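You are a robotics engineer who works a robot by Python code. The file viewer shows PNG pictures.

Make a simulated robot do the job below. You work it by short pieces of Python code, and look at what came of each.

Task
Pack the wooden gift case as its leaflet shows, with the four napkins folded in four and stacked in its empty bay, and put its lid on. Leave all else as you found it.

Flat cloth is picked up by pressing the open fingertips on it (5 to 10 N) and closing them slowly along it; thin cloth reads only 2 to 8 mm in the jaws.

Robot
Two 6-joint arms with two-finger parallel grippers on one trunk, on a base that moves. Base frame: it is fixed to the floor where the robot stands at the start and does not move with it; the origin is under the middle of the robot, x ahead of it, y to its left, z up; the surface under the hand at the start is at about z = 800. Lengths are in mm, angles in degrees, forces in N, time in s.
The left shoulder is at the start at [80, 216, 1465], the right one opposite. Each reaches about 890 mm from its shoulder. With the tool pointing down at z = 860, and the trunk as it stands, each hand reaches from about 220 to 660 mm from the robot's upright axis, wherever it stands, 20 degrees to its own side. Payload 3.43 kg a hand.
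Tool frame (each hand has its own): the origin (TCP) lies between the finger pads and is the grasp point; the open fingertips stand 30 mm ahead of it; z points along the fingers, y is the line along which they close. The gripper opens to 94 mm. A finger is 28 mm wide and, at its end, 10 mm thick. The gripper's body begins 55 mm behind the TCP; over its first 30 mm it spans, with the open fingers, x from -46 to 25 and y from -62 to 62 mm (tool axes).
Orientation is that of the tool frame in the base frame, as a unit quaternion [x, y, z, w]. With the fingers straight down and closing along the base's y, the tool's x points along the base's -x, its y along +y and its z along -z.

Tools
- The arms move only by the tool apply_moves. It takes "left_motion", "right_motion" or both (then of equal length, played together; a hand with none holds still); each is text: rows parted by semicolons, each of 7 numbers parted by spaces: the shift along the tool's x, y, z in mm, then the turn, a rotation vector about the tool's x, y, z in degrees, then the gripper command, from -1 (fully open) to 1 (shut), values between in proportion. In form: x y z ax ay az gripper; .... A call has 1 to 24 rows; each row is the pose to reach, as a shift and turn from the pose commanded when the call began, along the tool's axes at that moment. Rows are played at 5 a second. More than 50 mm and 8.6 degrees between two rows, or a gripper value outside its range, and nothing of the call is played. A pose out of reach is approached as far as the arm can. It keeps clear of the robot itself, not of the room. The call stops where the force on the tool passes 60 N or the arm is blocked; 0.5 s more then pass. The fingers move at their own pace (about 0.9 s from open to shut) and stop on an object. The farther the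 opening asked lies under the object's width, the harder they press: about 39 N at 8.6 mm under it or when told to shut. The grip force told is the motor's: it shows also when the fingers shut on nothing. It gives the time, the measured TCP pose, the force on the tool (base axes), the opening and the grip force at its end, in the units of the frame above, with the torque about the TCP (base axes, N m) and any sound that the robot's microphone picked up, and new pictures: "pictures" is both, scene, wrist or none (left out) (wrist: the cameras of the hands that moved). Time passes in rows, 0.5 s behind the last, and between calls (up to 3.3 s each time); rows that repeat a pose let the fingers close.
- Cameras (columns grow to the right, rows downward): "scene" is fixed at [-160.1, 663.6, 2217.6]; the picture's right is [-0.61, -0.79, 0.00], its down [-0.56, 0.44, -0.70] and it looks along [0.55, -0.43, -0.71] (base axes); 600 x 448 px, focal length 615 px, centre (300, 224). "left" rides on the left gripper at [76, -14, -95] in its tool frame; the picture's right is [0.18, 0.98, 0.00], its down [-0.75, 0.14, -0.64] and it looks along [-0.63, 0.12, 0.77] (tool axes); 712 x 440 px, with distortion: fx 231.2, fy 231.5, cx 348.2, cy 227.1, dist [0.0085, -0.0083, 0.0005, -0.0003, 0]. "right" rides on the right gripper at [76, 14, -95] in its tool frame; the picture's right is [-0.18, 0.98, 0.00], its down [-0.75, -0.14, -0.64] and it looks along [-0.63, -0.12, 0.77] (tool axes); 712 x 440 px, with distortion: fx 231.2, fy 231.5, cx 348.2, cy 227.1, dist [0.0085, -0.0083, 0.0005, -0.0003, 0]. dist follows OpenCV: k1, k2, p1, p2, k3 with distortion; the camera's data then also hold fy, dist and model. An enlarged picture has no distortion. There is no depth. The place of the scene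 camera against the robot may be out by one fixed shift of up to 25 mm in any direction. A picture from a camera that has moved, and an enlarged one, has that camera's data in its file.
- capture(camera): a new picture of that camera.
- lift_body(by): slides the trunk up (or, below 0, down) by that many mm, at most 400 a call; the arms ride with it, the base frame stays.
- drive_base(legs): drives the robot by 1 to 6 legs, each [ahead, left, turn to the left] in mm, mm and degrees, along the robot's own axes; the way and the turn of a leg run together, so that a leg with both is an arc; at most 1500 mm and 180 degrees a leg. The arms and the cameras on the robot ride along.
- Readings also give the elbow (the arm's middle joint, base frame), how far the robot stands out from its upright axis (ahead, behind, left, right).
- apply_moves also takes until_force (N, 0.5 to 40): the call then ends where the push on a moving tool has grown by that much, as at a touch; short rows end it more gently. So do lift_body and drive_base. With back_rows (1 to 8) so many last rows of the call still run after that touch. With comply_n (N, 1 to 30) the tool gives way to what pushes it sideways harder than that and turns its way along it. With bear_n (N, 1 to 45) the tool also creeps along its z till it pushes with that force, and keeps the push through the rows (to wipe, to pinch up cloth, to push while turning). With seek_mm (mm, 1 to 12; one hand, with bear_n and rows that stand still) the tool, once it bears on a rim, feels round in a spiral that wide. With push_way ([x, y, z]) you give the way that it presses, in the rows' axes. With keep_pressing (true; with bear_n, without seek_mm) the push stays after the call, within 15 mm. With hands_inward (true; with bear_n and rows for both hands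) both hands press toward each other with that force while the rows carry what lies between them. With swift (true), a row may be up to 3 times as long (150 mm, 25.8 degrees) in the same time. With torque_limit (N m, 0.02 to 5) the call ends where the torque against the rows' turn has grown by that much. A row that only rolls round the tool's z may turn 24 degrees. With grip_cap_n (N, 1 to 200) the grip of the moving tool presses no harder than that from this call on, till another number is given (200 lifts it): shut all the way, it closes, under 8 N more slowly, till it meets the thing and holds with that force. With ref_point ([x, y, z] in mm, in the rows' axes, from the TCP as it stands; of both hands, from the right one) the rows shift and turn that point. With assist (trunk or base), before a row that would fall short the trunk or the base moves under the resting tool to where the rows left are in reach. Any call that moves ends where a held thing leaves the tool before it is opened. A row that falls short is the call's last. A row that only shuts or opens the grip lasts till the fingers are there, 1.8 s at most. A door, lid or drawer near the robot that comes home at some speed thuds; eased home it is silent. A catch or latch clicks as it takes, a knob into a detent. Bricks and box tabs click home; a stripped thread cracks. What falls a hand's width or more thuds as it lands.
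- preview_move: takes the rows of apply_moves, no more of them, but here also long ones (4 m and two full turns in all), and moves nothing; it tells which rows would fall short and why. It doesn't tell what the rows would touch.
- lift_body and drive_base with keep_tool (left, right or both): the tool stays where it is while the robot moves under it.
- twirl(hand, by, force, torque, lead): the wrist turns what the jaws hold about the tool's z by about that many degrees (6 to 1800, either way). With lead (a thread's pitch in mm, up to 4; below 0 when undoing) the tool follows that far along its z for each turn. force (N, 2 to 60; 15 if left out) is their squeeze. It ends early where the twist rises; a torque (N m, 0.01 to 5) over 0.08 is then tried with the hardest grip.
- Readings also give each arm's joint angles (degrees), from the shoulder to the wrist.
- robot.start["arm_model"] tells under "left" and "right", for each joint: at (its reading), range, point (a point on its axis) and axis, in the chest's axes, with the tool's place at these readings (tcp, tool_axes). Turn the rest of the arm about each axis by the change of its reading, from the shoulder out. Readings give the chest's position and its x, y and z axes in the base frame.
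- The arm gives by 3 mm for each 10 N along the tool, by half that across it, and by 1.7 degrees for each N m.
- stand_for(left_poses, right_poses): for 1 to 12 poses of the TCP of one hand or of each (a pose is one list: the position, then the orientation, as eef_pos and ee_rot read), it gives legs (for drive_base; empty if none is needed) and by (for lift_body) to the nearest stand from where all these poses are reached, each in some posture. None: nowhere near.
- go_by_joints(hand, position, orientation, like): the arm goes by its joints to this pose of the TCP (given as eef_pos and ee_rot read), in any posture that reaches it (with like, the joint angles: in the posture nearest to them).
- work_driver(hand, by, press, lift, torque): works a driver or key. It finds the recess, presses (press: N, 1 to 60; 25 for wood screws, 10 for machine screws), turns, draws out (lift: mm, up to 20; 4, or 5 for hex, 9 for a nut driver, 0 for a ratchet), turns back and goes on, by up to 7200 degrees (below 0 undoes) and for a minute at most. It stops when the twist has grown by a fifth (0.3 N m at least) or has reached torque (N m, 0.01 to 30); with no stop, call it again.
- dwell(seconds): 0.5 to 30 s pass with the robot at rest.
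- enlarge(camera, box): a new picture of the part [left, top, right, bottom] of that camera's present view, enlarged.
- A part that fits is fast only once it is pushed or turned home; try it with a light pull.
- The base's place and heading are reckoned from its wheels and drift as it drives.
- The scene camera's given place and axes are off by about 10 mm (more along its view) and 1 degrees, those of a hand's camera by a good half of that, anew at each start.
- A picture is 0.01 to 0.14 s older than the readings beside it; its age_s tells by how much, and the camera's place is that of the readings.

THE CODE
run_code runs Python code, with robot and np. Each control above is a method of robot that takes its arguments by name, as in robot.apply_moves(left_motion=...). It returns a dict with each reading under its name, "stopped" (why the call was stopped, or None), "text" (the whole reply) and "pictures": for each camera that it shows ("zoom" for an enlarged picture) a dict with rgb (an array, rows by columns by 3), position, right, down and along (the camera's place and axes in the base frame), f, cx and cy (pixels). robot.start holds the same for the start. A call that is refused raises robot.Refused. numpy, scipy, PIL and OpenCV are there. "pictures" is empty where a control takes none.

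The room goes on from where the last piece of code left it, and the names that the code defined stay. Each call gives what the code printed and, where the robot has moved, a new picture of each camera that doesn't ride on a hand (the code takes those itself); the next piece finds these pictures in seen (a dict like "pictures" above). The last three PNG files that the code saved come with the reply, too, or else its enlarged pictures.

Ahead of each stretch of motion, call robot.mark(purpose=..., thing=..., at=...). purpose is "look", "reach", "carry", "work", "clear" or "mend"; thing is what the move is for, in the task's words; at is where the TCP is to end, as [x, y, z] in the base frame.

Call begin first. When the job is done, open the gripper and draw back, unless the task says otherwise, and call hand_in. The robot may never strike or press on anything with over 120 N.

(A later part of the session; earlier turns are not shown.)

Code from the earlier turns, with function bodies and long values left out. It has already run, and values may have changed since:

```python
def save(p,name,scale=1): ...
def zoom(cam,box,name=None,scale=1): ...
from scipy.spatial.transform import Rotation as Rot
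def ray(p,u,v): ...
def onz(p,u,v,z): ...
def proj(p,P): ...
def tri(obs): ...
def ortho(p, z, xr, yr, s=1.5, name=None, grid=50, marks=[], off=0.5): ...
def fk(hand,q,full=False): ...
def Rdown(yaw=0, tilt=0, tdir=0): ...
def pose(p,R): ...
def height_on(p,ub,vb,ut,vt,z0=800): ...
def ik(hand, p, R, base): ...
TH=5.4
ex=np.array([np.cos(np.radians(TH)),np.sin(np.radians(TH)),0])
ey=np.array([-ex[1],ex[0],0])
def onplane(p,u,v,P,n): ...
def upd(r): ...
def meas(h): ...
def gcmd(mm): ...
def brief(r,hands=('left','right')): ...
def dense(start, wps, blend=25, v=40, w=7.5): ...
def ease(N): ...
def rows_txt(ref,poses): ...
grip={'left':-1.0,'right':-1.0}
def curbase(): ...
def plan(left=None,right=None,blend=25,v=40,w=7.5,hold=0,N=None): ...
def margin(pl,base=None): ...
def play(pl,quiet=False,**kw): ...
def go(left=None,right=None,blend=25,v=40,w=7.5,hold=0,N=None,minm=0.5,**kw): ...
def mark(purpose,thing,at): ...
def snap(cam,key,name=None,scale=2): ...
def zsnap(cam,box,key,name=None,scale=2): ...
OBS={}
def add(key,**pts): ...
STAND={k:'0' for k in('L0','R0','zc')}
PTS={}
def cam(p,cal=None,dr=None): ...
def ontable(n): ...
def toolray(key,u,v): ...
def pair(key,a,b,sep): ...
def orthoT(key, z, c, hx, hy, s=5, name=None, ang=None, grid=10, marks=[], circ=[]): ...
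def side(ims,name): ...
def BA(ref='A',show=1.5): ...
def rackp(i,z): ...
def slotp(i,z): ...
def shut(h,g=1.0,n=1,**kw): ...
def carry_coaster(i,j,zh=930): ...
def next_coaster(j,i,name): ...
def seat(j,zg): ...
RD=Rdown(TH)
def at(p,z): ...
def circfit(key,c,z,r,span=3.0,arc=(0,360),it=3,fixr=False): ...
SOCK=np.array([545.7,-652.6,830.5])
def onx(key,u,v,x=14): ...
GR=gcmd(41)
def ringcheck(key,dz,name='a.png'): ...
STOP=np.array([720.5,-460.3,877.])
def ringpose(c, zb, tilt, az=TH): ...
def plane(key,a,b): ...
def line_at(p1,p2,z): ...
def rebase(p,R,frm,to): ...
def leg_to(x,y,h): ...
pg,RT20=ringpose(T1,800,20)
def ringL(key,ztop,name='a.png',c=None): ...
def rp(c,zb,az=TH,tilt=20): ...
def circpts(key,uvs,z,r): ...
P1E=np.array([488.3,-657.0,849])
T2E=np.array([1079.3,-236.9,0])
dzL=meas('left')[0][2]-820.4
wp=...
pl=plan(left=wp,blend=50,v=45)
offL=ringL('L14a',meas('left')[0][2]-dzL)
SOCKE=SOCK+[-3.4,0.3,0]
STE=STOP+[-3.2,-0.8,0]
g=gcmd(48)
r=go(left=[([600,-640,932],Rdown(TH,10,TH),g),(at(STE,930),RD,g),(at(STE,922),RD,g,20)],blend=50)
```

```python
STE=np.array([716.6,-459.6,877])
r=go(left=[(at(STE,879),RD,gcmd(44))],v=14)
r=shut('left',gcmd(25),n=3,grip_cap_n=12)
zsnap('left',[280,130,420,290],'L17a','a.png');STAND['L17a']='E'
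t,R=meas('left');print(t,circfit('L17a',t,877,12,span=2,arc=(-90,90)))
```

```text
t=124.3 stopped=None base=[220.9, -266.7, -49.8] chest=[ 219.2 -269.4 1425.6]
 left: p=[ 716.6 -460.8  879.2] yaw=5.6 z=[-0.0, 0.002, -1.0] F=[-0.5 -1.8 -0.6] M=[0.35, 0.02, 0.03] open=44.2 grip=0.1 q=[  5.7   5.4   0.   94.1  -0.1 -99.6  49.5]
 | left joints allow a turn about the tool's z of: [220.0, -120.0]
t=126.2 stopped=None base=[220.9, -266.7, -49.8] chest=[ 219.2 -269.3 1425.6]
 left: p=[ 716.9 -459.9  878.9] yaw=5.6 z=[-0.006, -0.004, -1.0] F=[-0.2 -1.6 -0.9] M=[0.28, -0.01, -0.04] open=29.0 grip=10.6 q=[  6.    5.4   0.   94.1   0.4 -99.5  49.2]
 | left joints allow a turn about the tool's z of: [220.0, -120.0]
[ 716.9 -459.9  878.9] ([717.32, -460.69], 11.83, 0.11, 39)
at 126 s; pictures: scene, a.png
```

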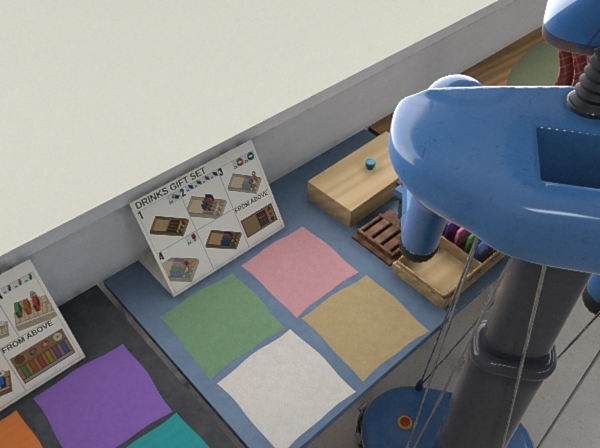

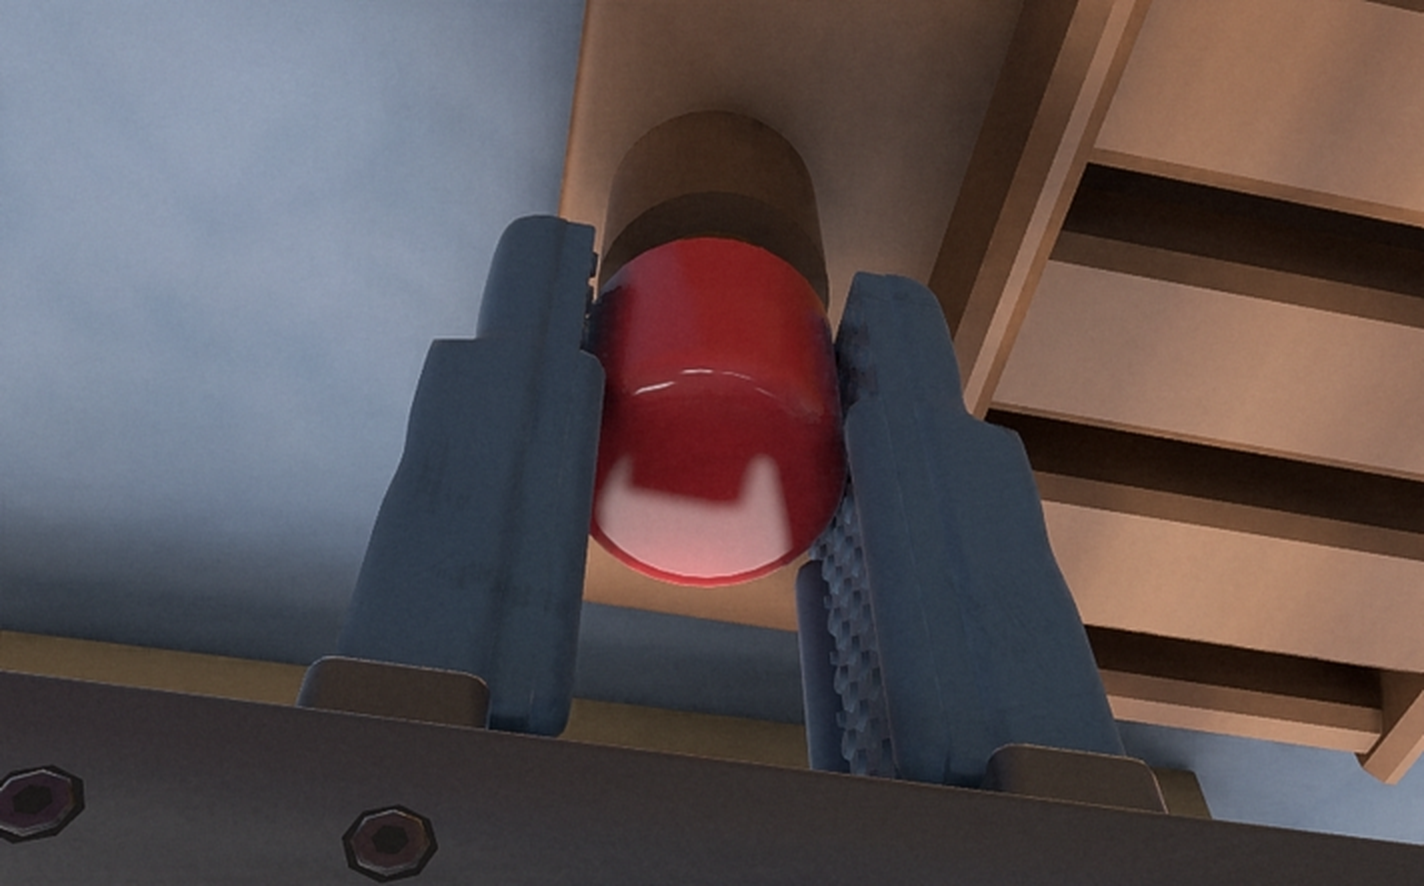

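```python
GS=gcmd(25);SOCKE=np.array([543.0,-652.3,830.5]);t,_=meas('left');offS=np.array([0.4,-0.7,0])
mark('carry','red stopper',at(SOCKE,873))
r=go(left=[(at(t,912),RD,GS,12),(at(t,938),RD,GS,25),([655,-635,938],RD,GS),(at(SOCKE,935)-offS,RD,GS,35),(at(SOCKE,908)-offS,RD,GS,15)],blend=14)
zsnap('left',[280,110,420,290],'L18a','a.png');STAND['L18a']='E'
t,R=meas('left');print(t,circfit('L18a',t,t[2]-1.9,12,span=2,arc=(-90,90)),circfit('L18a',SOCKE,830.5,9.6,span=1.5,arc=(120,250),fixr=True),circfit('L18a',SOCKE,830.5,15,span=1.5,arc=(110,260)))
```

```text
t=129.7 stopped=None base=[220.9, -266.7, -49.8] chest=[ 219.3 -269.6 1425.6]
 left: p=[ 542.9 -652.4  907.3] yaw=5.6 z=[0.002, 0.002, -1.0] F=[ 0.2 -2.6 -2.1] M=[0.61, -0.04, -0.07] open=29.0 grip=9.9 q=[-27.4  19.4   0.   80.2  -0.1 -99.7  82.5]
 | left joints allow a turn about the tool's z of: [250.0, -90.0]
[ 542.9 -652.4  907.3] ([543.85, -652.07], 12.58, 0.24, 38) ([542.0, -652.26], 9.6, 0.01, 33) ([541.97, -652.29], 14.93, 0.01, 33)
at 130 s; pictures: scene, a.png
```

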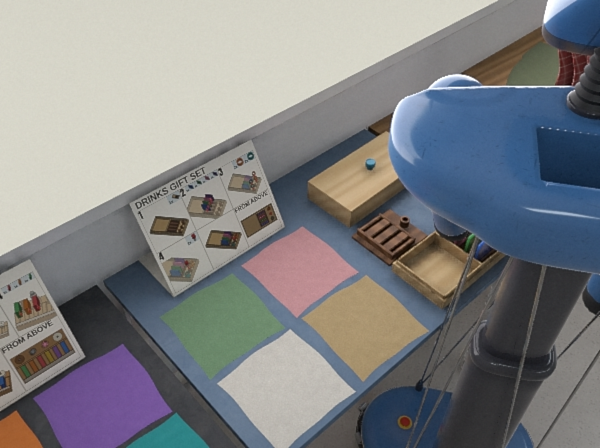

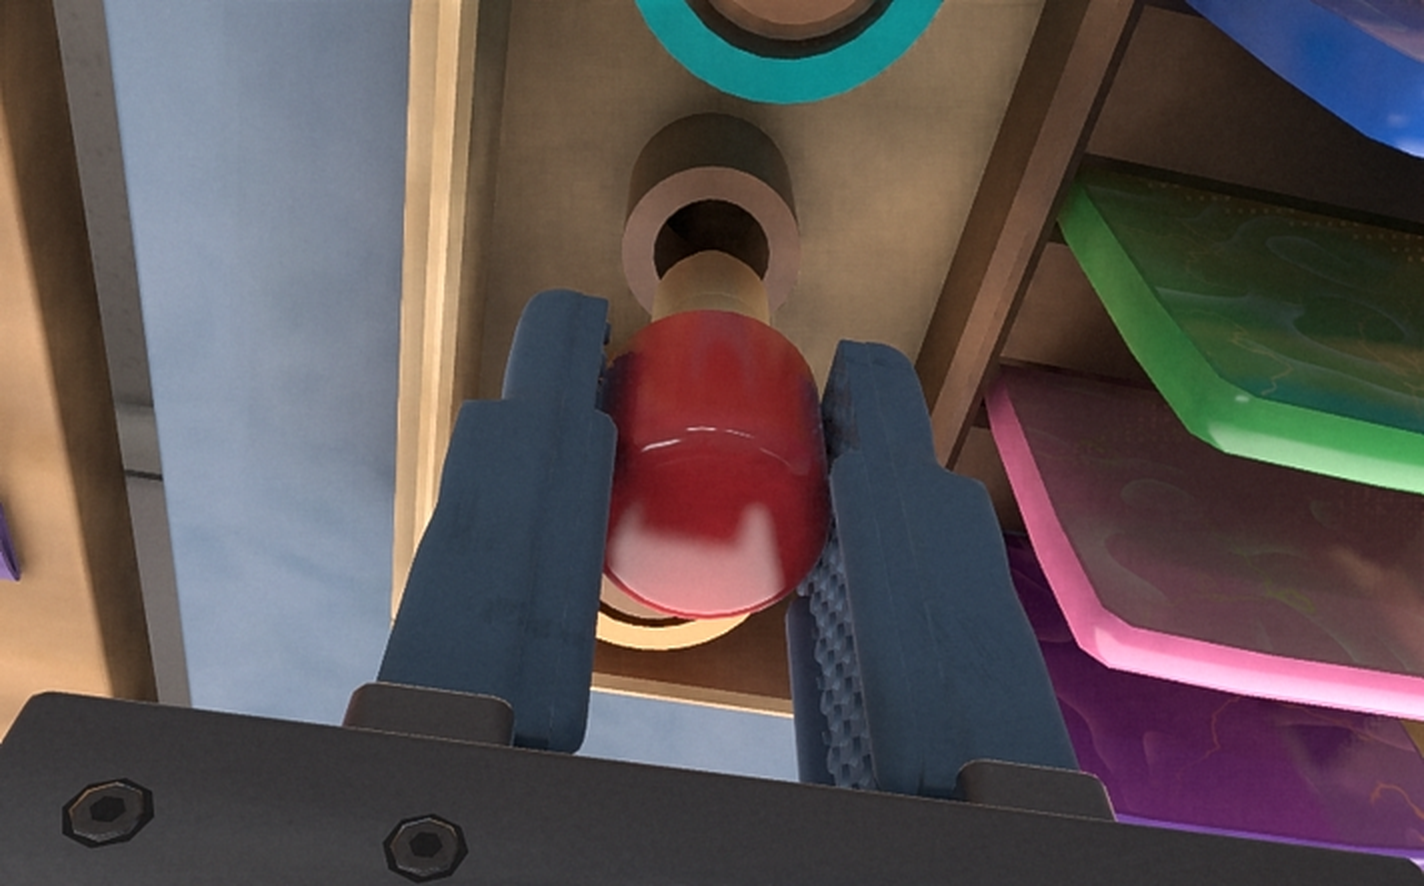

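```python
SOCKE=np.array([542.3,-652.3,830.5])
r=go(left=[(at(SOCKE,902)-offS,RD,GS),(at(SOCKE,871.5)-offS,RD,GS)],v=6,blend=3,until_force=6)
zsnap('left',[280,110,420,290],'L19a','a.png');STAND['L19a']='E'
```

```text
t=132.1 stopped=stopped in row 7 (left hand): the force on the tool changed by as much as was asked; the commanded pose now lies on the row's line, as far along as the tool got base=[220.9, -266.7, -49.8] chest=[ 219.1 -269.4 1425.6]
 left: p=[ 542.  -651.7  872.9] yaw=5.6 z=[0.002, 0.002, -1.0] F=[-1.2  1.3  2.1] M=[-0.3, 0.0, 0.05] open=29.0 grip=10.4 q=[-27.4  19.3   0.   74.2  -0.1 -93.6  82.6]
 | left joints allow a turn about the tool's z of: [250.0, -90.0] | stopped in row 7 (left hand): the force on the tool changed by as much as was asked; the commanded pose now lies on the row's line, as far along as the tool got
at 132 s; pictures: scene, a.png
```

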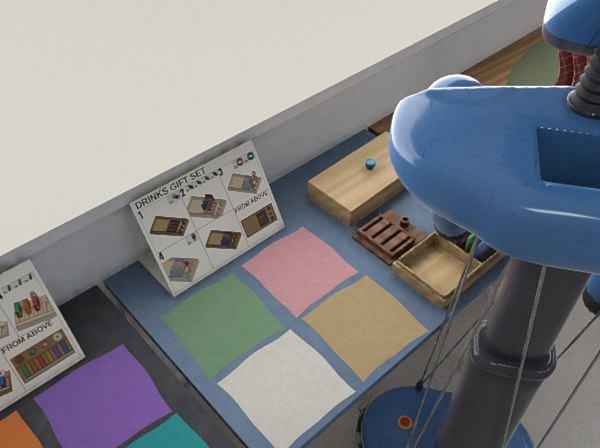

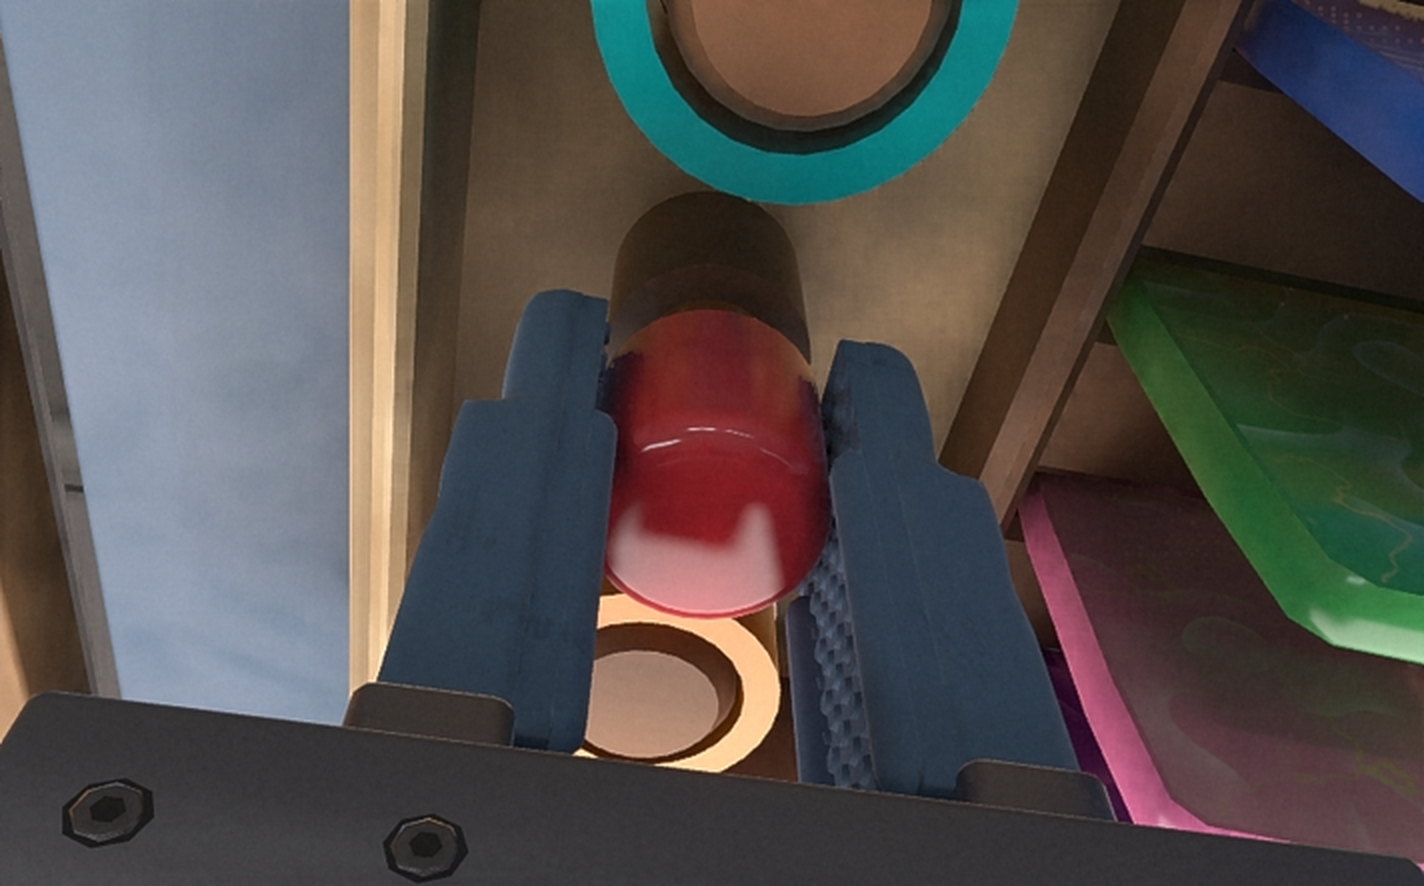

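```python
mark('clear','red stopper',at(SOCKE,950));shut('left',gcmd(40))
r=go(left=[(at(SOCKE,905)-offS,RD,gcmd(40),25),(at(SOCKE,950)-offS,RD,gcmd(50))])
snap('left','L20','a.png');STAND['L20']='E'
def tipP(c,z,yaw,tilt):
    # pose with the finger's lowest edge at (c,z); closing axis = tool y at this yaw; tilt>0: fingers point along yaw
    R=Rdown(yaw,tilt,yaw);M=R.as_matrix();k=np.clip(tilt/6,-1,1)*14
    return at(c,z)-30*M[:,2]-k*M[:,0],R
res=[]
for bx in(20,50,80,110,140):
 for by in(-60,-30,0,30):
  for cz in(1340,1365,1390,1415):
    B=(bx,by,3,cz);m=[]
    for yl,yr,xn,xf in((-15,-205,395,640),(268,82,372,615),(285,105,385,650),(-5,-190,410,670)):
        for h,y in(('left',yl),('right',yr)):
            m+=[ik(h,*tipP([xn,y],800,3,25),B)[1],ik(h,*tipP([(xn+xf)/2,y],910,3,10),B)[1],ik(h,*tipP([xf,y],812,3,-15),B)[1]]
    m+=[ik('right',[523,-405,z],Rdown(TH),B)[1] for z in(836,935)]
    res.append((round(min(m),1),bx,by,cz,int(np.argmin(m))))
print(sorted(res,reverse=True)[:12])
```

```text
t=132.8 stopped=None base=[220.9, -266.7, -49.8] chest=[ 219.2 -269.5 1425.6]
 left: p=[ 542.1 -651.8  872.5] yaw=5.0 z=[0.002, 0.002, -1.0] F=[-1.5  1.1  0.9] M=[-0.28, -0.14, 0.12] open=40.0 grip=0.0 q=[-27.4  19.3   0.   74.1  -0.1 -93.5  82.1]
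 | left joints allow a turn about the tool's z of: [250.0, -90.0]
t=134.0 stopped=None base=[220.9, -266.7, -49.8] chest=[ 219.1 -269.5 1425.6]
 left: p=[ 541.1 -651.7  951.2] yaw=5.6 z=[0.004, -0.004, -1.0] F=[-1.5  0.6  0.2] M=[-0.37, -0.1, 0.0] open=49.9 grip=0.0 q=[ -27.5   19.9    0.    87.4   -0.1 -107.    82.6]
 | left joints allow a turn about the tool's z of: [250.0, -90.0]
[(np.float64(2.5), 140, 0, 1415, 17), (np.float64(1.7), 140, 30, 1415, 20), (np.float64(-1.1), 110, 0, 1390, 25), (np.float64(-1.4), 140, 30, 1390, 25), (np.float64(-1.6), 110, 30, 1390, 20), (np.float64(-1.9), 140, 0, 1390, 25), (np.float64(-2.2), 140, -30, 1390, 25), (np.float64(-2.4), 140, -30, 1415, 17), (np.float64(-3.3), 140, -60, 1390, 17), (np.float64(-4.3), 80, 0, 1365, 25), (np.float64(-4.5), 110, 0, 1415, 17), (np.float64(-4.8), 110, 30, 1365, 25)]
at 134 s; pictures: scene, a.png
```

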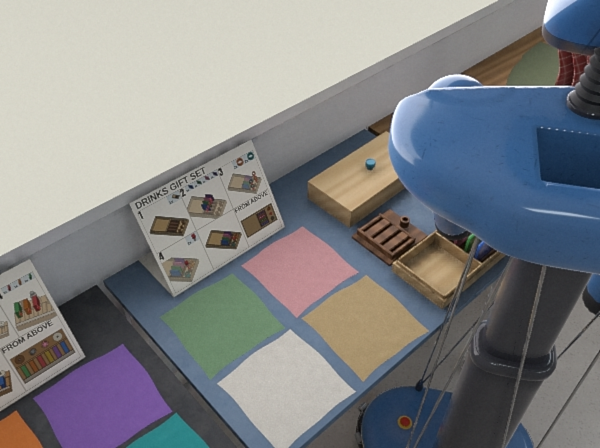

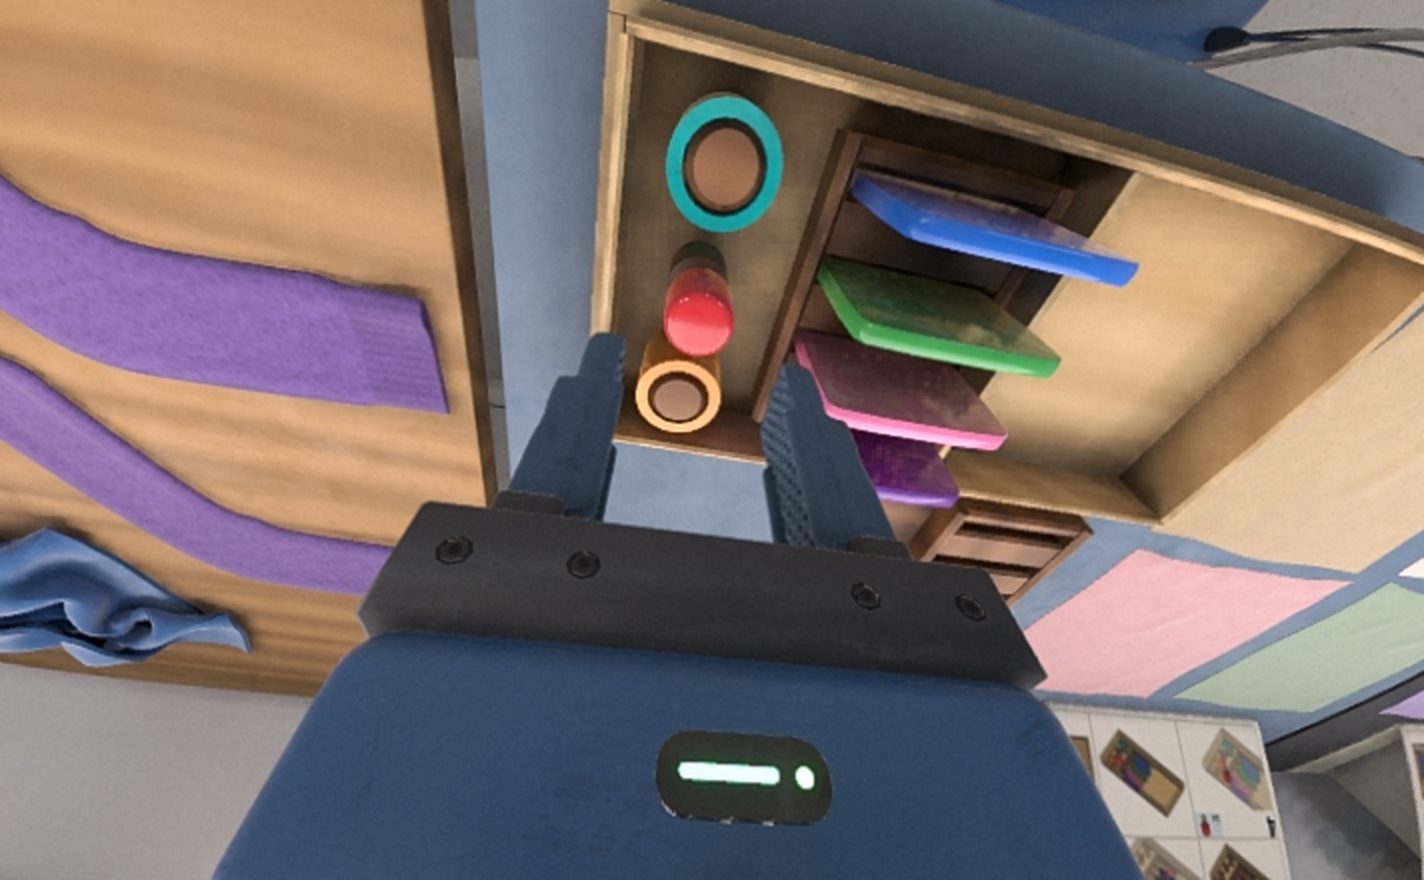

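```python
p=zsnap('scene',[330,350,560,448],'S3b','a.png');STAND['S3b']='A'
def tipC(c,z,yaw,tilt=0,tdir=0):
    # pose with the middle of the fingertips at (c,z)
    R=Rdown(yaw,tilt,tdir);return at(c,z)-30*R.as_matrix()[:,2],R
BAY=np.array([522.7,-405.2,0])
def poses(near,far,th):
    e1=np.array([np.cos(np.radians(th)),np.sin(np.radians(th)),0]);e2=np.array([-e1[1],e1[0],0]);L=[]
    near=np.array([*near,0.]);far=np.array([*far,0.])
    for h,s in(('left',1),('right',-1)):
        y=th-90*s
        L+=[(h,*tipC(near+80*s*e2,800,y)),(h,*tipC(far+80*s*e2,800,y)),(h,*tipC(near+115*e1+80*s*e2,915,y,12,th)),(h,*tipC(far-40*e1+80*s*e2,915,y,12,th)),(h,*tipC(near-15*e1+80*s*e2,814,y,35,th))]
    L+=[('right',*tipC(near+20*e1,800,th)),('right',*tipC(near+20*e1,915,th,8,th)),('right',*tipC(BAY-60*ey,950,TH,14,-20)),('right',*tipC(BAY+30*ey,815,TH,25,TH-90))]
    return L
for nm,L,bxs,bys,hs in(('N1',poses((512,-112),(779,-88),3),(110,130,150,170),(-130,-100,-70),(0,3,10)),('N2',poses((487,177),(752,200),4),(50,80,110,140),(-60,-20,20,60,120,170),(0,5,15,25))):
    res=[]
    for bx in bxs:
     for by in bys:
      for h in hs:
       for cz in range(1330,1470,20):
        m=[ik(hd,p,R,(bx,by,h,cz))[1] for hd,p,R in L];res.append((round(float(min(m)),1),bx,by,h,cz,int(np.argmin(m))))
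    print(nm,sorted(res,reverse=True)[:14])
    print([max([r for r in res if r[1]==bx]) for bx in bxs])
```

```text
N1 [(6.6, 170, -70, 0, 1410, 11), (6.1, 170, -130, 3, 1410, 6), (5.7, 170, -100, 3, 1410, 1), (5.2, 170, -100, 0, 1410, 6), (3.6, 170, -70, 3, 1410, 1), (3.1, 170, -70, 0, 1430, 1), (3.1, 150, -70, 0, 1390, 11), (3.1, 150, -100, 0, 1390, 11), (2.9, 150, -100, 3, 1390, 11), (2.9, 150, -130, 3, 1390, 11), (2.8, 170, -70, 3, 1390, 11), (2.8, 170, -70, 0, 1390, 11), (2.7, 170, -100, 0, 1390, 11), (2.7, 170, -130, 0, 1410, 6)]
[(-2.5, 110, -70, 0, 1370, 6), (-0.1, 130, -100, 0, 1370, 12), (3.1, 150, -70, 0, 1390, 11), (6.6, 170, -70, 0, 1410, 11)]
N2 [(4.2, 140, 170, 5, 1410, 1), (3.5, 140, 120, 5, 1410, 6), (2.9, 140, 170, 0, 1390, 11), (2.7, 140, 120, 5, 1390, 11), (2.6, 140, 170, 0, 1410, 6), (2.5, 140, 170, 5, 1390, 11), (1.5, 140, 120, 0, 1390, 6), (0.5, 140, 60, 5, 1370, 11), (0.4, 140, 170, 5, 1430, 1), (0.1, 140, 60, 5, 1390, 6), (0.1, 110, 170, 0, 1370, 11), (0.1, 110, 120, 5, 1370, 11), (-0.2, 140, 120, 0, 1370, 11), (-0.2, 140, 60, 15, 1390, 1)]
[(-8.1, 50, 120, 5, 1330, 6), (-2.5, 80, 120, 5, 1350, 6), (0.1, 110, 170, 0, 1370, 11), (4.2, 140, 170, 5, 1410, 1)]
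at 134 s; pictures: a.png
```

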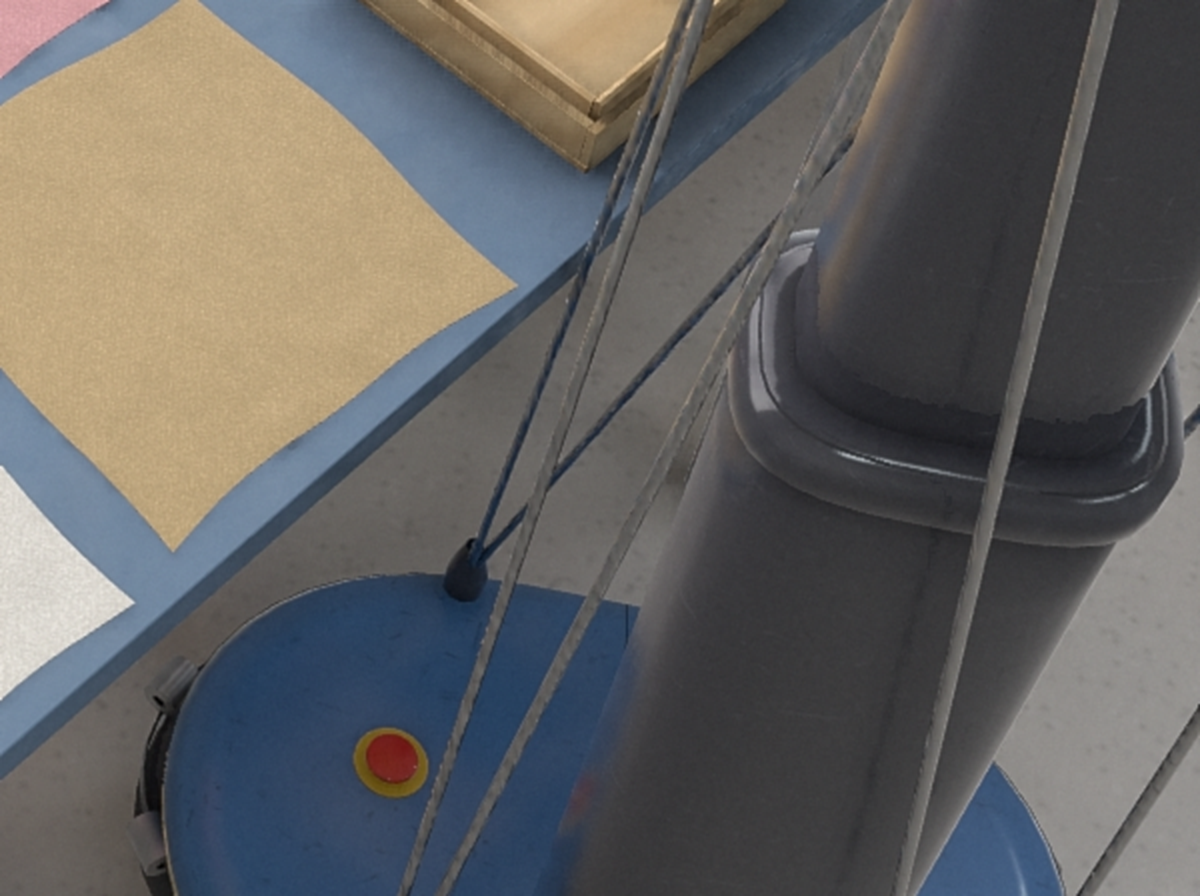

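```python
b=curbase();q=cam('S3b')
def torobot(P,b): return Rot.from_euler('z',-b[2],degrees=True).apply(P-[b[0],b[1],0])
for z in(200,240,280):
    print(z,[torobot(onz(q,u/2,v/2,z),b)[:2].round().tolist() for u,v in[(630,605),(420,573),(300,598),(220,650),(175,730),(165,800),(172,880)]], 'anchor',torobot(onz(q,463/2,595/2,z),b)[:2].round())
    print('   A',[torobot(onz(cam('S1a'),u/2,v/2,z),(187.5,-252,0))[:2].round().tolist() for u,v in[(70,885),(245,727),(350,645),(480,609),(600,630),(700,705)]],torobot(onz(cam('S1a'),490/2,695/2,z),(187.5,-252,0))[:2].round(),torobot(onz(cam('S1a'),145/2,835/2,z),(187.5,-252,0))[:2].round())
print('wheel',[torobot(onz(q,u/2,v/2,z),b)[:2].round().tolist() for u,v,z in[(175,662,100),(135,830,100),(150,695,100)]])
```

```text
200 [[277.0, -7.0], [269.0, 138.0], [231.0, 217.0], [179.0, 265.0], [114.0, 287.0], [64.0, 286.0], [11.0, 273.0]] anchor [259. 107.]
   A [[245.0, 153.0], [258.0, -30.0], [259.0, -140.0], [221.0, -241.0], [154.0, -301.0], [68.0, -313.0]] [ 167. -194.] [241.  85.]
240 [[252.0, -1.0], [245.0, 141.0], [208.0, 218.0], [157.0, 266.0], [93.0, 287.0], [44.0, 286.0], [-8.0, 274.0]] anchor [235. 111.]
   A [[233.0, 167.0], [246.0, -12.0], [247.0, -119.0], [210.0, -218.0], [144.0, -277.0], [60.0, -289.0]] [ 157. -173.] [229. 101.]
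280 [[228.0, 5.0], [221.0, 144.0], [184.0, 220.0], [135.0, 267.0], [72.0, 287.0], [24.0, 286.0], [-27.0, 274.0]] anchor [211. 114.]
   A [[221.0, 182.0], [234.0, 6.0], [235.0, -99.0], [199.0, -196.0], [134.0, -253.0], [51.0, -265.0]] [ 147. -151.] [217. 117.]
wheel [[219.0, 294.0], [88.0, 302.0], [189.0, 308.0]]
at 134 s; pictures: none, as the robot has not moved
```

```python
N1=(176,-95,3,curbase()[3])
def frame(th): 
    e1=np.array([np.cos(np.radians(th)),np.sin(np.radians(th)),0]);return e1,np.array([-e1[1],e1[0],0])
print([round(float(ik(hd,p,R,N1)[1]),1) for hd,p,R in poses((512,-112),(779,-88),3)])
cT=np.mean([PTS['T'+k] for k in('nl','nr','fl','fr')],0);e1,e2=frame(2);print(cT)
wp={}
for h,s in(('left',1),('right',-1)):
    p,R=tipC(cT+30*e1+82*s*e2,925,2-90*s,14,2);wp[h]=[(*rebase(p,R,N1,curbase()),gcmd(60))]
pl=plan(**wp,v=45,w=8);print(margin(pl),len(pl['left']),wp['left'][0][0],wp['right'][0][0])
pv=robot.preview_move(**{h+'_motion':rows_txt(meas(h),ps) for h,ps in pl.items()});print(pv['text'])
```

```text
[23.1, 4.0, 14.7, 20.2, 39.8, 23.6, 7.4, 14.9, 19.5, 34.0, 23.1, 9.2, 11.2, 24.9]
[ 511.9 -111.5  800.4]
{'left': 5.7, 'right': 5.4} 20 [ 486.9 -512.8  954.1] [ 359.9 -616.5  954.1]
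right hand would fall short: row 5, 6, 7, 8, 9, 10, 11, 12, 13, 14, 15, 16, 17, 18, 19, 20 (row 5: the arm would meet the robot's body; short by 12.0 mm and 4.0 degrees; another posture of the arm reaches the last pose; with assist the robot looks for a place from which the rows are in reach)
at 134 s; pictures: scene
```

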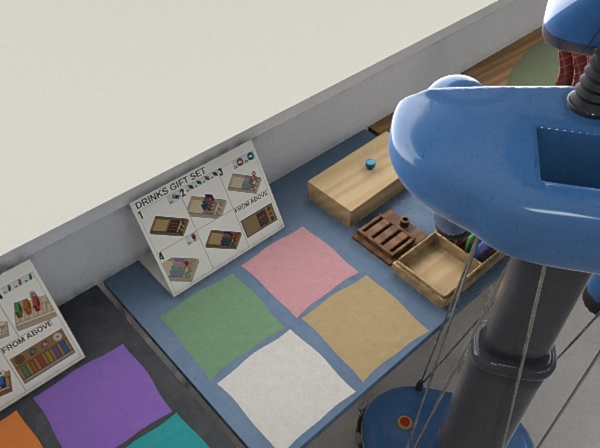

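```python
def preview(pl):
    n=len(next(iter(pl.values())));idx=np.unique(np.linspace(0,n-1,min(n,24)).round().astype(int))
    pv=robot.preview_move(**{h+'_motion':rows_txt(meas(h),[ps[i] for i in idx]) for h,ps in pl.items()});print('preview:',pv['text']);return 'short' not in pv['text']
b=curbase();via=rebase(np.array([425,-360,b[3]-472]),Rdown(30,8,-10),(0,0,0,b[3]),b)
wp['right']=[(*via,gcmd(60)),wp['right'][-1]]
pl=plan(**wp,v=45,w=8,blend=100);print(margin(pl),len(pl['left']));ok=preview(pl)
if ok:
    mark('reach','tan napkin',at(cT,830))
    r=play(pl)
    r=upd(robot.drive_base(legs=[leg_to(*N1[:3])]));brief(r)
    cur_stand='N1'
    snap('left','L21','a.png');snap('right','R21','b.png');STAND['L21']=STAND['R21']='N1'
```

```text
{'left': 5.7, 'right': 5.3} 20
preview: every row is in reach
t=138.5 stopped=None base=[220.9, -266.7, -49.8] chest=[ 219.4 -269.4 1425.6]
 left: p=[ 487.1 -512.6  953.4] yaw=-140.8 z=[0.148, -0.19, -0.971] F=[3.8 4.7 6. ] M=[-0.81, 0.58, -0.03] open=59.1 grip=0.1 q=[ -36.1   -9.3    0.   122.4   -7.8 -101.4  -57.4]
 right: p=[ 359.7 -615.6  953.8] yaw=39.2 z=[0.15, -0.189, -0.971] F=[-0.4 -1.1 -2.4] M=[0.1, -0.07, 0.17] open=59.6 grip=0.0 q=[-23.9 -15.5   0.  127.9  -6.1 -99.7 -66.7]
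 | left joints allow a turn about the tool's z of: [110.0, -230.0] | right joints allow a turn about the tool's z of: [230.0, -100.0]
t=141.8 stopped=None base=[174.5, -95.6, 2.9] chest=[ 175.5  -97.1 1425.6]
 left: p=[531.4 -32.8 953.6] yaw=-88.2 z=[0.24, 0.002, -0.971] F=[-2.2  5.6  6. ] M=[-1.19, -0.4, -0.24] open=59.1 grip=0.0 q=[ -36.    -9.4    0.   122.5   -7.8 -101.4  -57.3]
 right: p=[ 535.5 -197.5  953.8] yaw=91.6 z=[0.24, 0.005, -0.971] F=[ 0.8  0.3 -2. ] M=[0.16, 0.14, 0.01] open=59.6 grip=0.1 q=[-23.7 -15.6   0.  127.9  -6.  -99.7 -66.7]
at 142 s; pictures: scene, a.png, b.png
```

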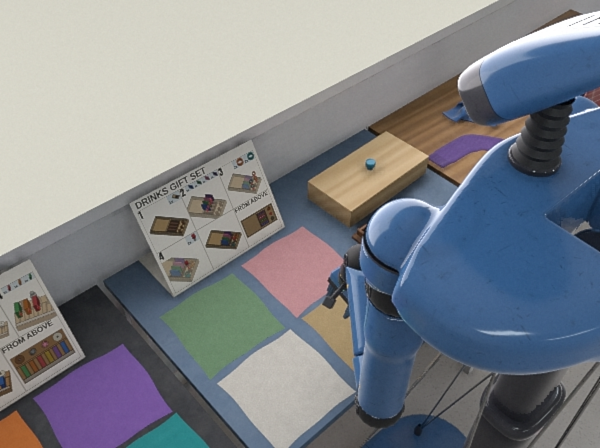

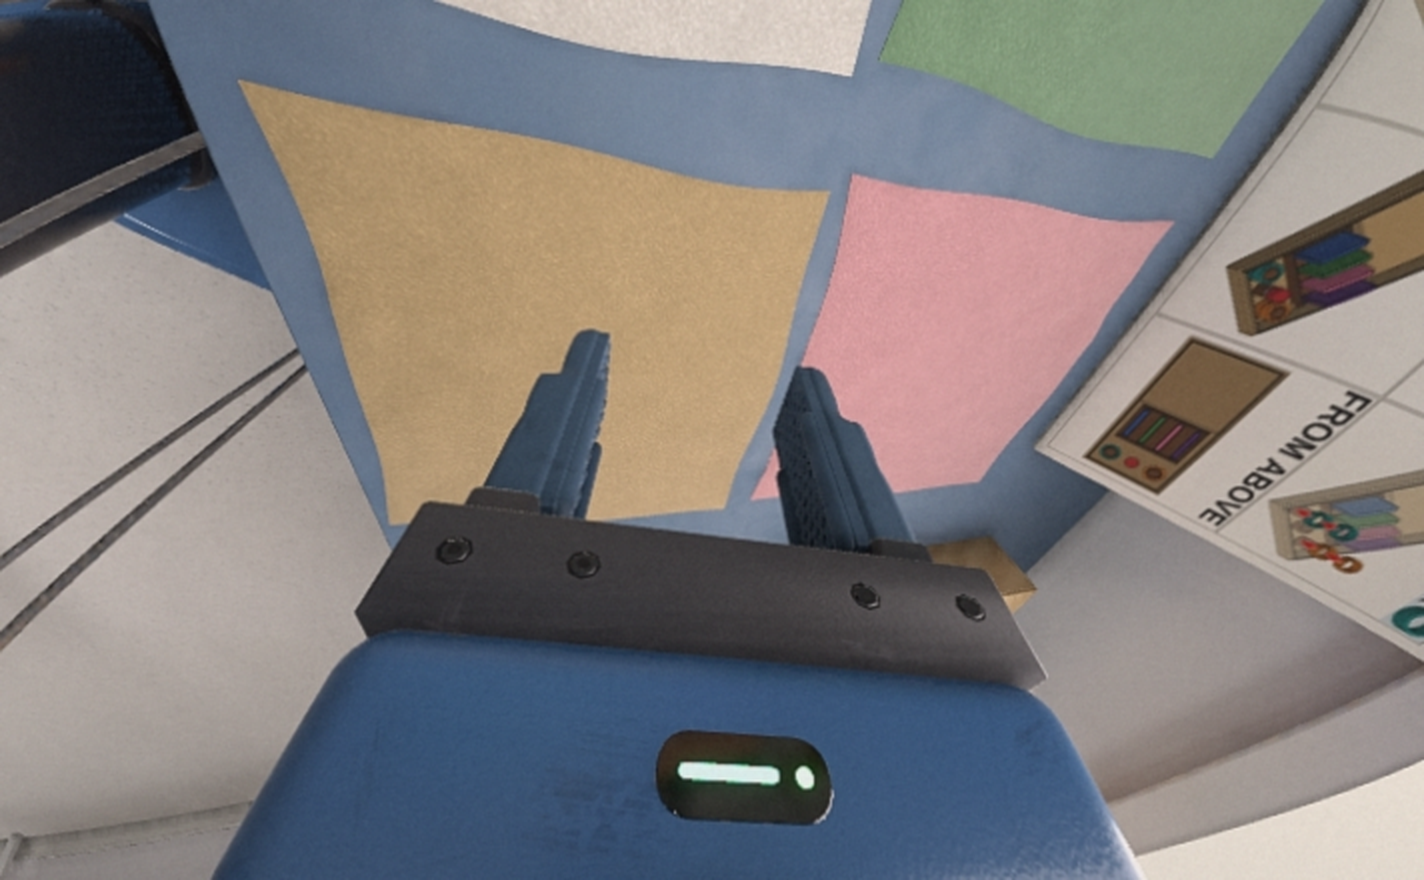

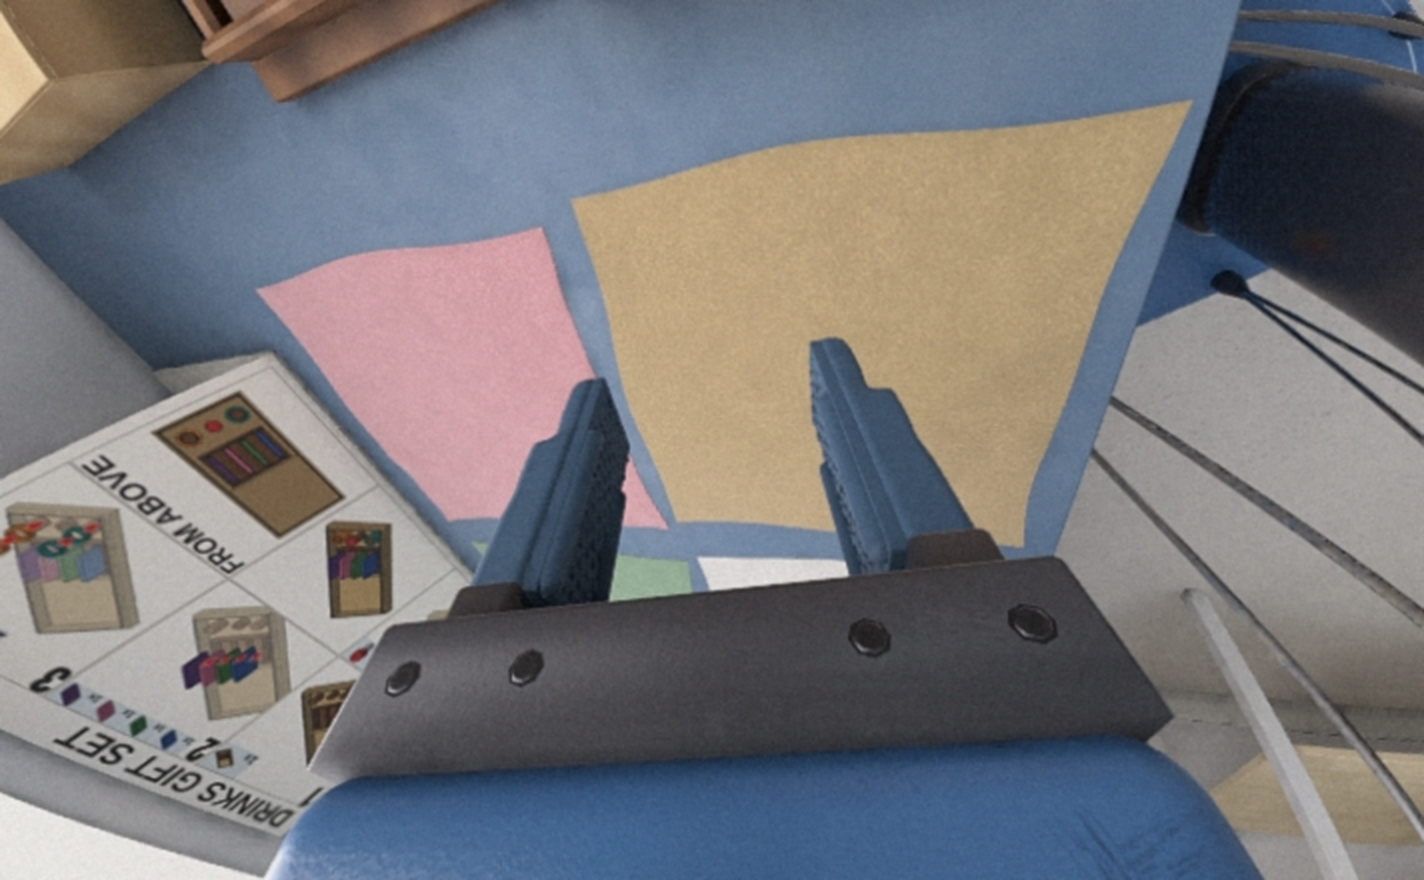

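```python
add('L21',Tnl=(238,80),Tfl=(830,191),Tfr=(724,509),Tnr=(389,526),Pnl=(852,174),Pfl=(1174,221),Pfr=(980,481),Pnr=(751,500),Wfr=(851,76),Gnr=(880,63),Gfr=(1213,158))
add('R21',Tfr=(571,199),Tnr=(1192,100),Tnl=(1023,547),Tfl=(676,521),Pnr=(542,227),Pfr=(256,291),Pnl=(669,528),Pfl=(448,520))
for k in('L21','R21'):
    print(k,{n:(onz(cam(k),*OBS[(kk,n)],801)-PTS[n])[:2].round(1).tolist() for kk,n in OBS if kk==k})
print(r['left_elbow'],r['right_elbow'])
print('leg',onz(cam('R21'),1188/2,596/2,0))
side([orthoT(k,801,cT,160,160,2.2,grid=20,ang=2) for k in('L21','R21')],'a.png')
```

```text
L21 {'Tnl': [0.3, 1.6], 'Tfl': [-0.9, -1.3], 'Tfr': [-3.6, -0.3], 'Tnr': [-2.9, -0.3], 'Pnl': [-1.2, -0.9], 'Pfl': [-2.7, -2.8], 'Pfr': [-4.9, -1.4], 'Pnr': [-2.8, -0.9], 'Wfr': [-0.7, -1.4], 'Gnr': [0.1, -2.1], 'Gfr': [-1.5, -3.8]}
R21 {'Tfr': [-2.4, -3.5], 'Tnr': [-0.7, -1.7], 'Tnl': [1.4, -1.1], 'Tfl': [1.9, -5.4], 'Pnr': [-1.8, -3.5], 'Pfr': [-2.6, -5.4], 'Pnl': [1.2, -4.3], 'Pfl': [1.5, -4.6]}
[226.0, 134.0, 1062.0] [211.0, -336.0, 1067.0]
leg [-479.2 1122.     0. ]
at 142 s; pictures: a.png
```

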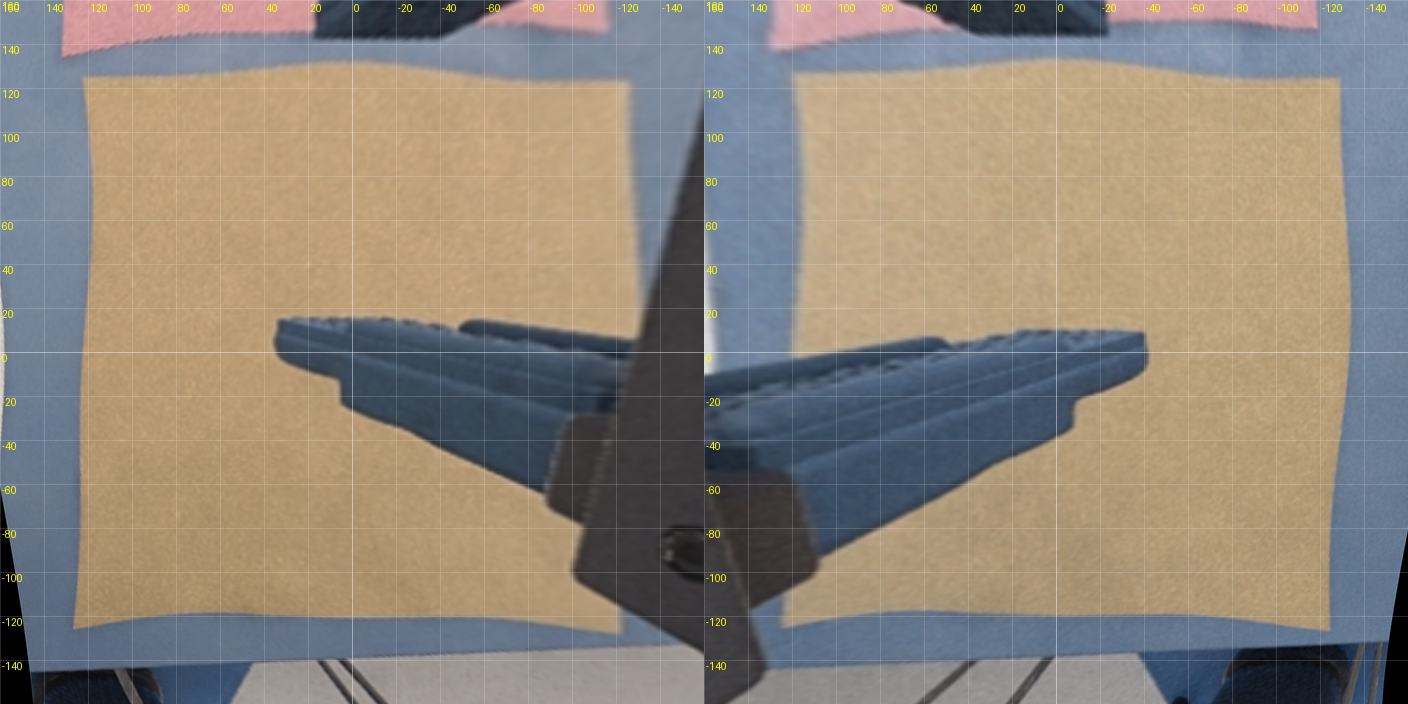

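```python
c1=at(cT,0)+2*e1-2*e2;th1=2
def both(c,z,th,tilt=0,g=None,half=82,v=None,zl=0):
    e1,e2=frame(th);o={}
    for h,s in(('left',1),('right',-1)):
        w=(*tipC(np.array([c[0],c[1],0])+half*s*e2,z,th-90*s,tilt,th),g)
        o[h]=w if v is None else (*w,v)
    return o
def seq(*ws): return {h:[w[h] for w in ws] for h in('left','right')}
r=go(**seq(both(c1,835,th1,0,gcmd(60)),both(c1,804,th1,0,gcmd(60),v=12)),blend=15,grip_cap_n=200)
```

```text
t=143.5 stopped=None base=[174.5, -95.7, 2.9] chest=[ 175.7  -97.5 1425.6]
 left: p=[511.2 -32.2 834.1] yaw=-88.2 z=[0.001, 0.001, -1.0] F=[-2.2  4.9  5.3] M=[-1.25, -0.45, 0.07] open=59.1 grip=0.1 q=[-33.   -7.6   0.  100.3  -0.2 -92.7 -58. ]
 right: p=[ 516.5 -195.8  834.1] yaw=91.9 z=[0.001, -0.001, -1.0] F=[ 0.   1.1 -1.8] M=[-0.26, -0.07, 0.28] open=59.6 grip=0.1 q=[-21.5 -12.8   0.  105.   -0.1 -92.1 -67.7]
 | left joints allow a turn about the tool's z of: [110.0, -230.0] | right joints allow a turn about the tool's z of: [240.0, -100.0]
at 143 s; pictures: scene
```

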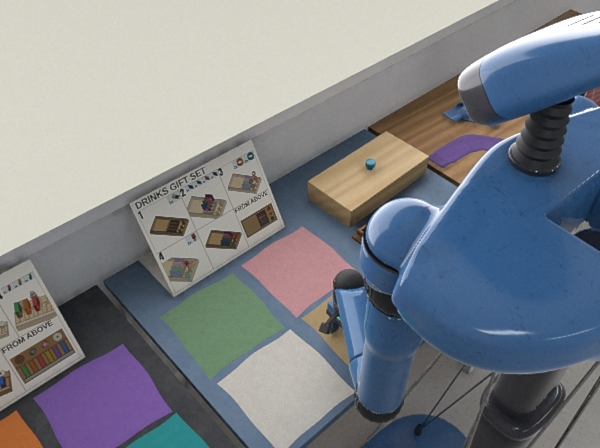

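```python
def still(gs): return '; '.join(f'0 0 0 0 0 0 {g:.3f}' for g in gs)
t=still([gcmd(60)]*6)
r=upd(robot.apply_moves(left_motion=t,right_motion=t,bear_n=7,keep_pressing=True));brief(r)
```

```text
t=145.1 stopped=None base=[174.5, -95.7, 2.9] chest=[ 174.6  -97.4 1425.6]
 left: p=[510.2 -31.7 832.3] yaw=-88.2 z=[0.001, 0.001, -1.0] F=[-1.7  5.5  6.1] M=[-1.2, -0.48, -0.04] open=59.1 grip=0.0 q=[-32.9  -7.7   0.   99.9  -0.2 -92.3 -58.1]
 right: p=[ 517.  -195.2  831.1] yaw=92.1 z=[0.001, -0.001, -1.0] F=[-0.9 -1.4  6. ] M=[-0.21, 0.23, 0.24] open=59.6 grip=0.5 q=[-21.5 -12.5   0.  104.2  -0.1 -91.6 -67.7]
 | left joints allow a turn about the tool's z of: [110.0, -230.0] | right joints allow a turn about the tool's z of: [240.0, -100.0]
at 145 s; pictures: scene
```

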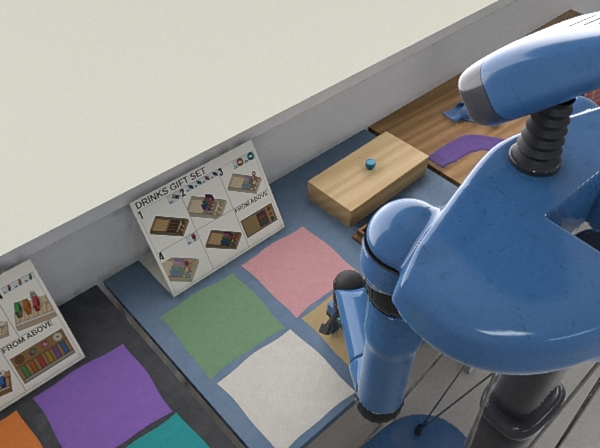

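```python
g=gcmd(60)
r=upd(robot.apply_moves(left_motion=f'0 0 1.5 0 0 0 {g:.3f}; 0 0 3 0 0 0 {g:.3f}'));brief(r)
```

```text
t=145.7 stopped=None base=[174.5, -95.7, 2.9] chest=[ 174.3  -97.4 1425.7]
 left: p=[510.6 -32.1 831. ] yaw=-88.2 z=[-0.0, 0.003, -1.0] F=[-2.6  4.9 12.7] M=[-1.32, -0.39, 0.01] open=59.1 grip=0.1 q=[-32.9  -7.5   0.   99.5  -0.1 -92.1 -58.1]
 right: p=[ 516.9 -195.3  831.1] yaw=92.1 z=[0.001, -0.001, -1.0] F=[-0.3 -1.5  5.8] M=[-0.15, 0.22, 0.27] open=59.6 grip=0.1 q=[-21.5 -12.5   0.  104.1  -0.1 -91.6 -67.7]
 | left joints allow a turn about the tool's z of: [110.0, -230.0]
at 146 s; pictures: scene
```

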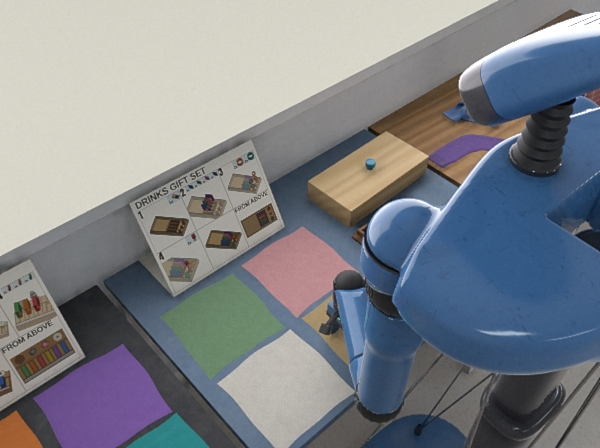

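```python
t=still([gcmd(x) for x in(53,46,39,32,25,18,12,0,0,0)])
r=upd(robot.apply_moves(left_motion=t,right_motion=t));brief(r);grip.update(left=1.0,right=1.0)
snap('left','L22','a.png');snap('right','R22','b.png');STAND['L22']=STAND['R22']='N1'
```

```text
t=155.3 stopped=None base=[174.5, -95.7, 2.9] chest=[ 174.6  -97.1 1425.6]
 left: p=[510.4 -31.7 831.1] yaw=-88.2 z=[0.004, -0.001, -1.0] F=[-1.7  4.7  9.6] M=[-1.07, -0.69, -0.13] open=2.5 grip=7.6 q=[-32.9  -7.7   0.   99.8   0.  -91.9 -58.2]
 right: p=[ 516.9 -195.3  831.2] yaw=91.9 z=[0.007, 0.002, -1.0] F=[-0.5  1.5  4.8] M=[-0.14, 0.22, 0.1] open=3.0 grip=8.0 q=[-21.5 -12.8   0.  104.4   0.  -91.3 -67.7]
 | left joints allow a turn about the tool's z of: [110.0, -230.0] | right joints allow a turn about the tool's z of: [240.0, -100.0]
at 155 s; pictures: scene, a.png, b.png
```

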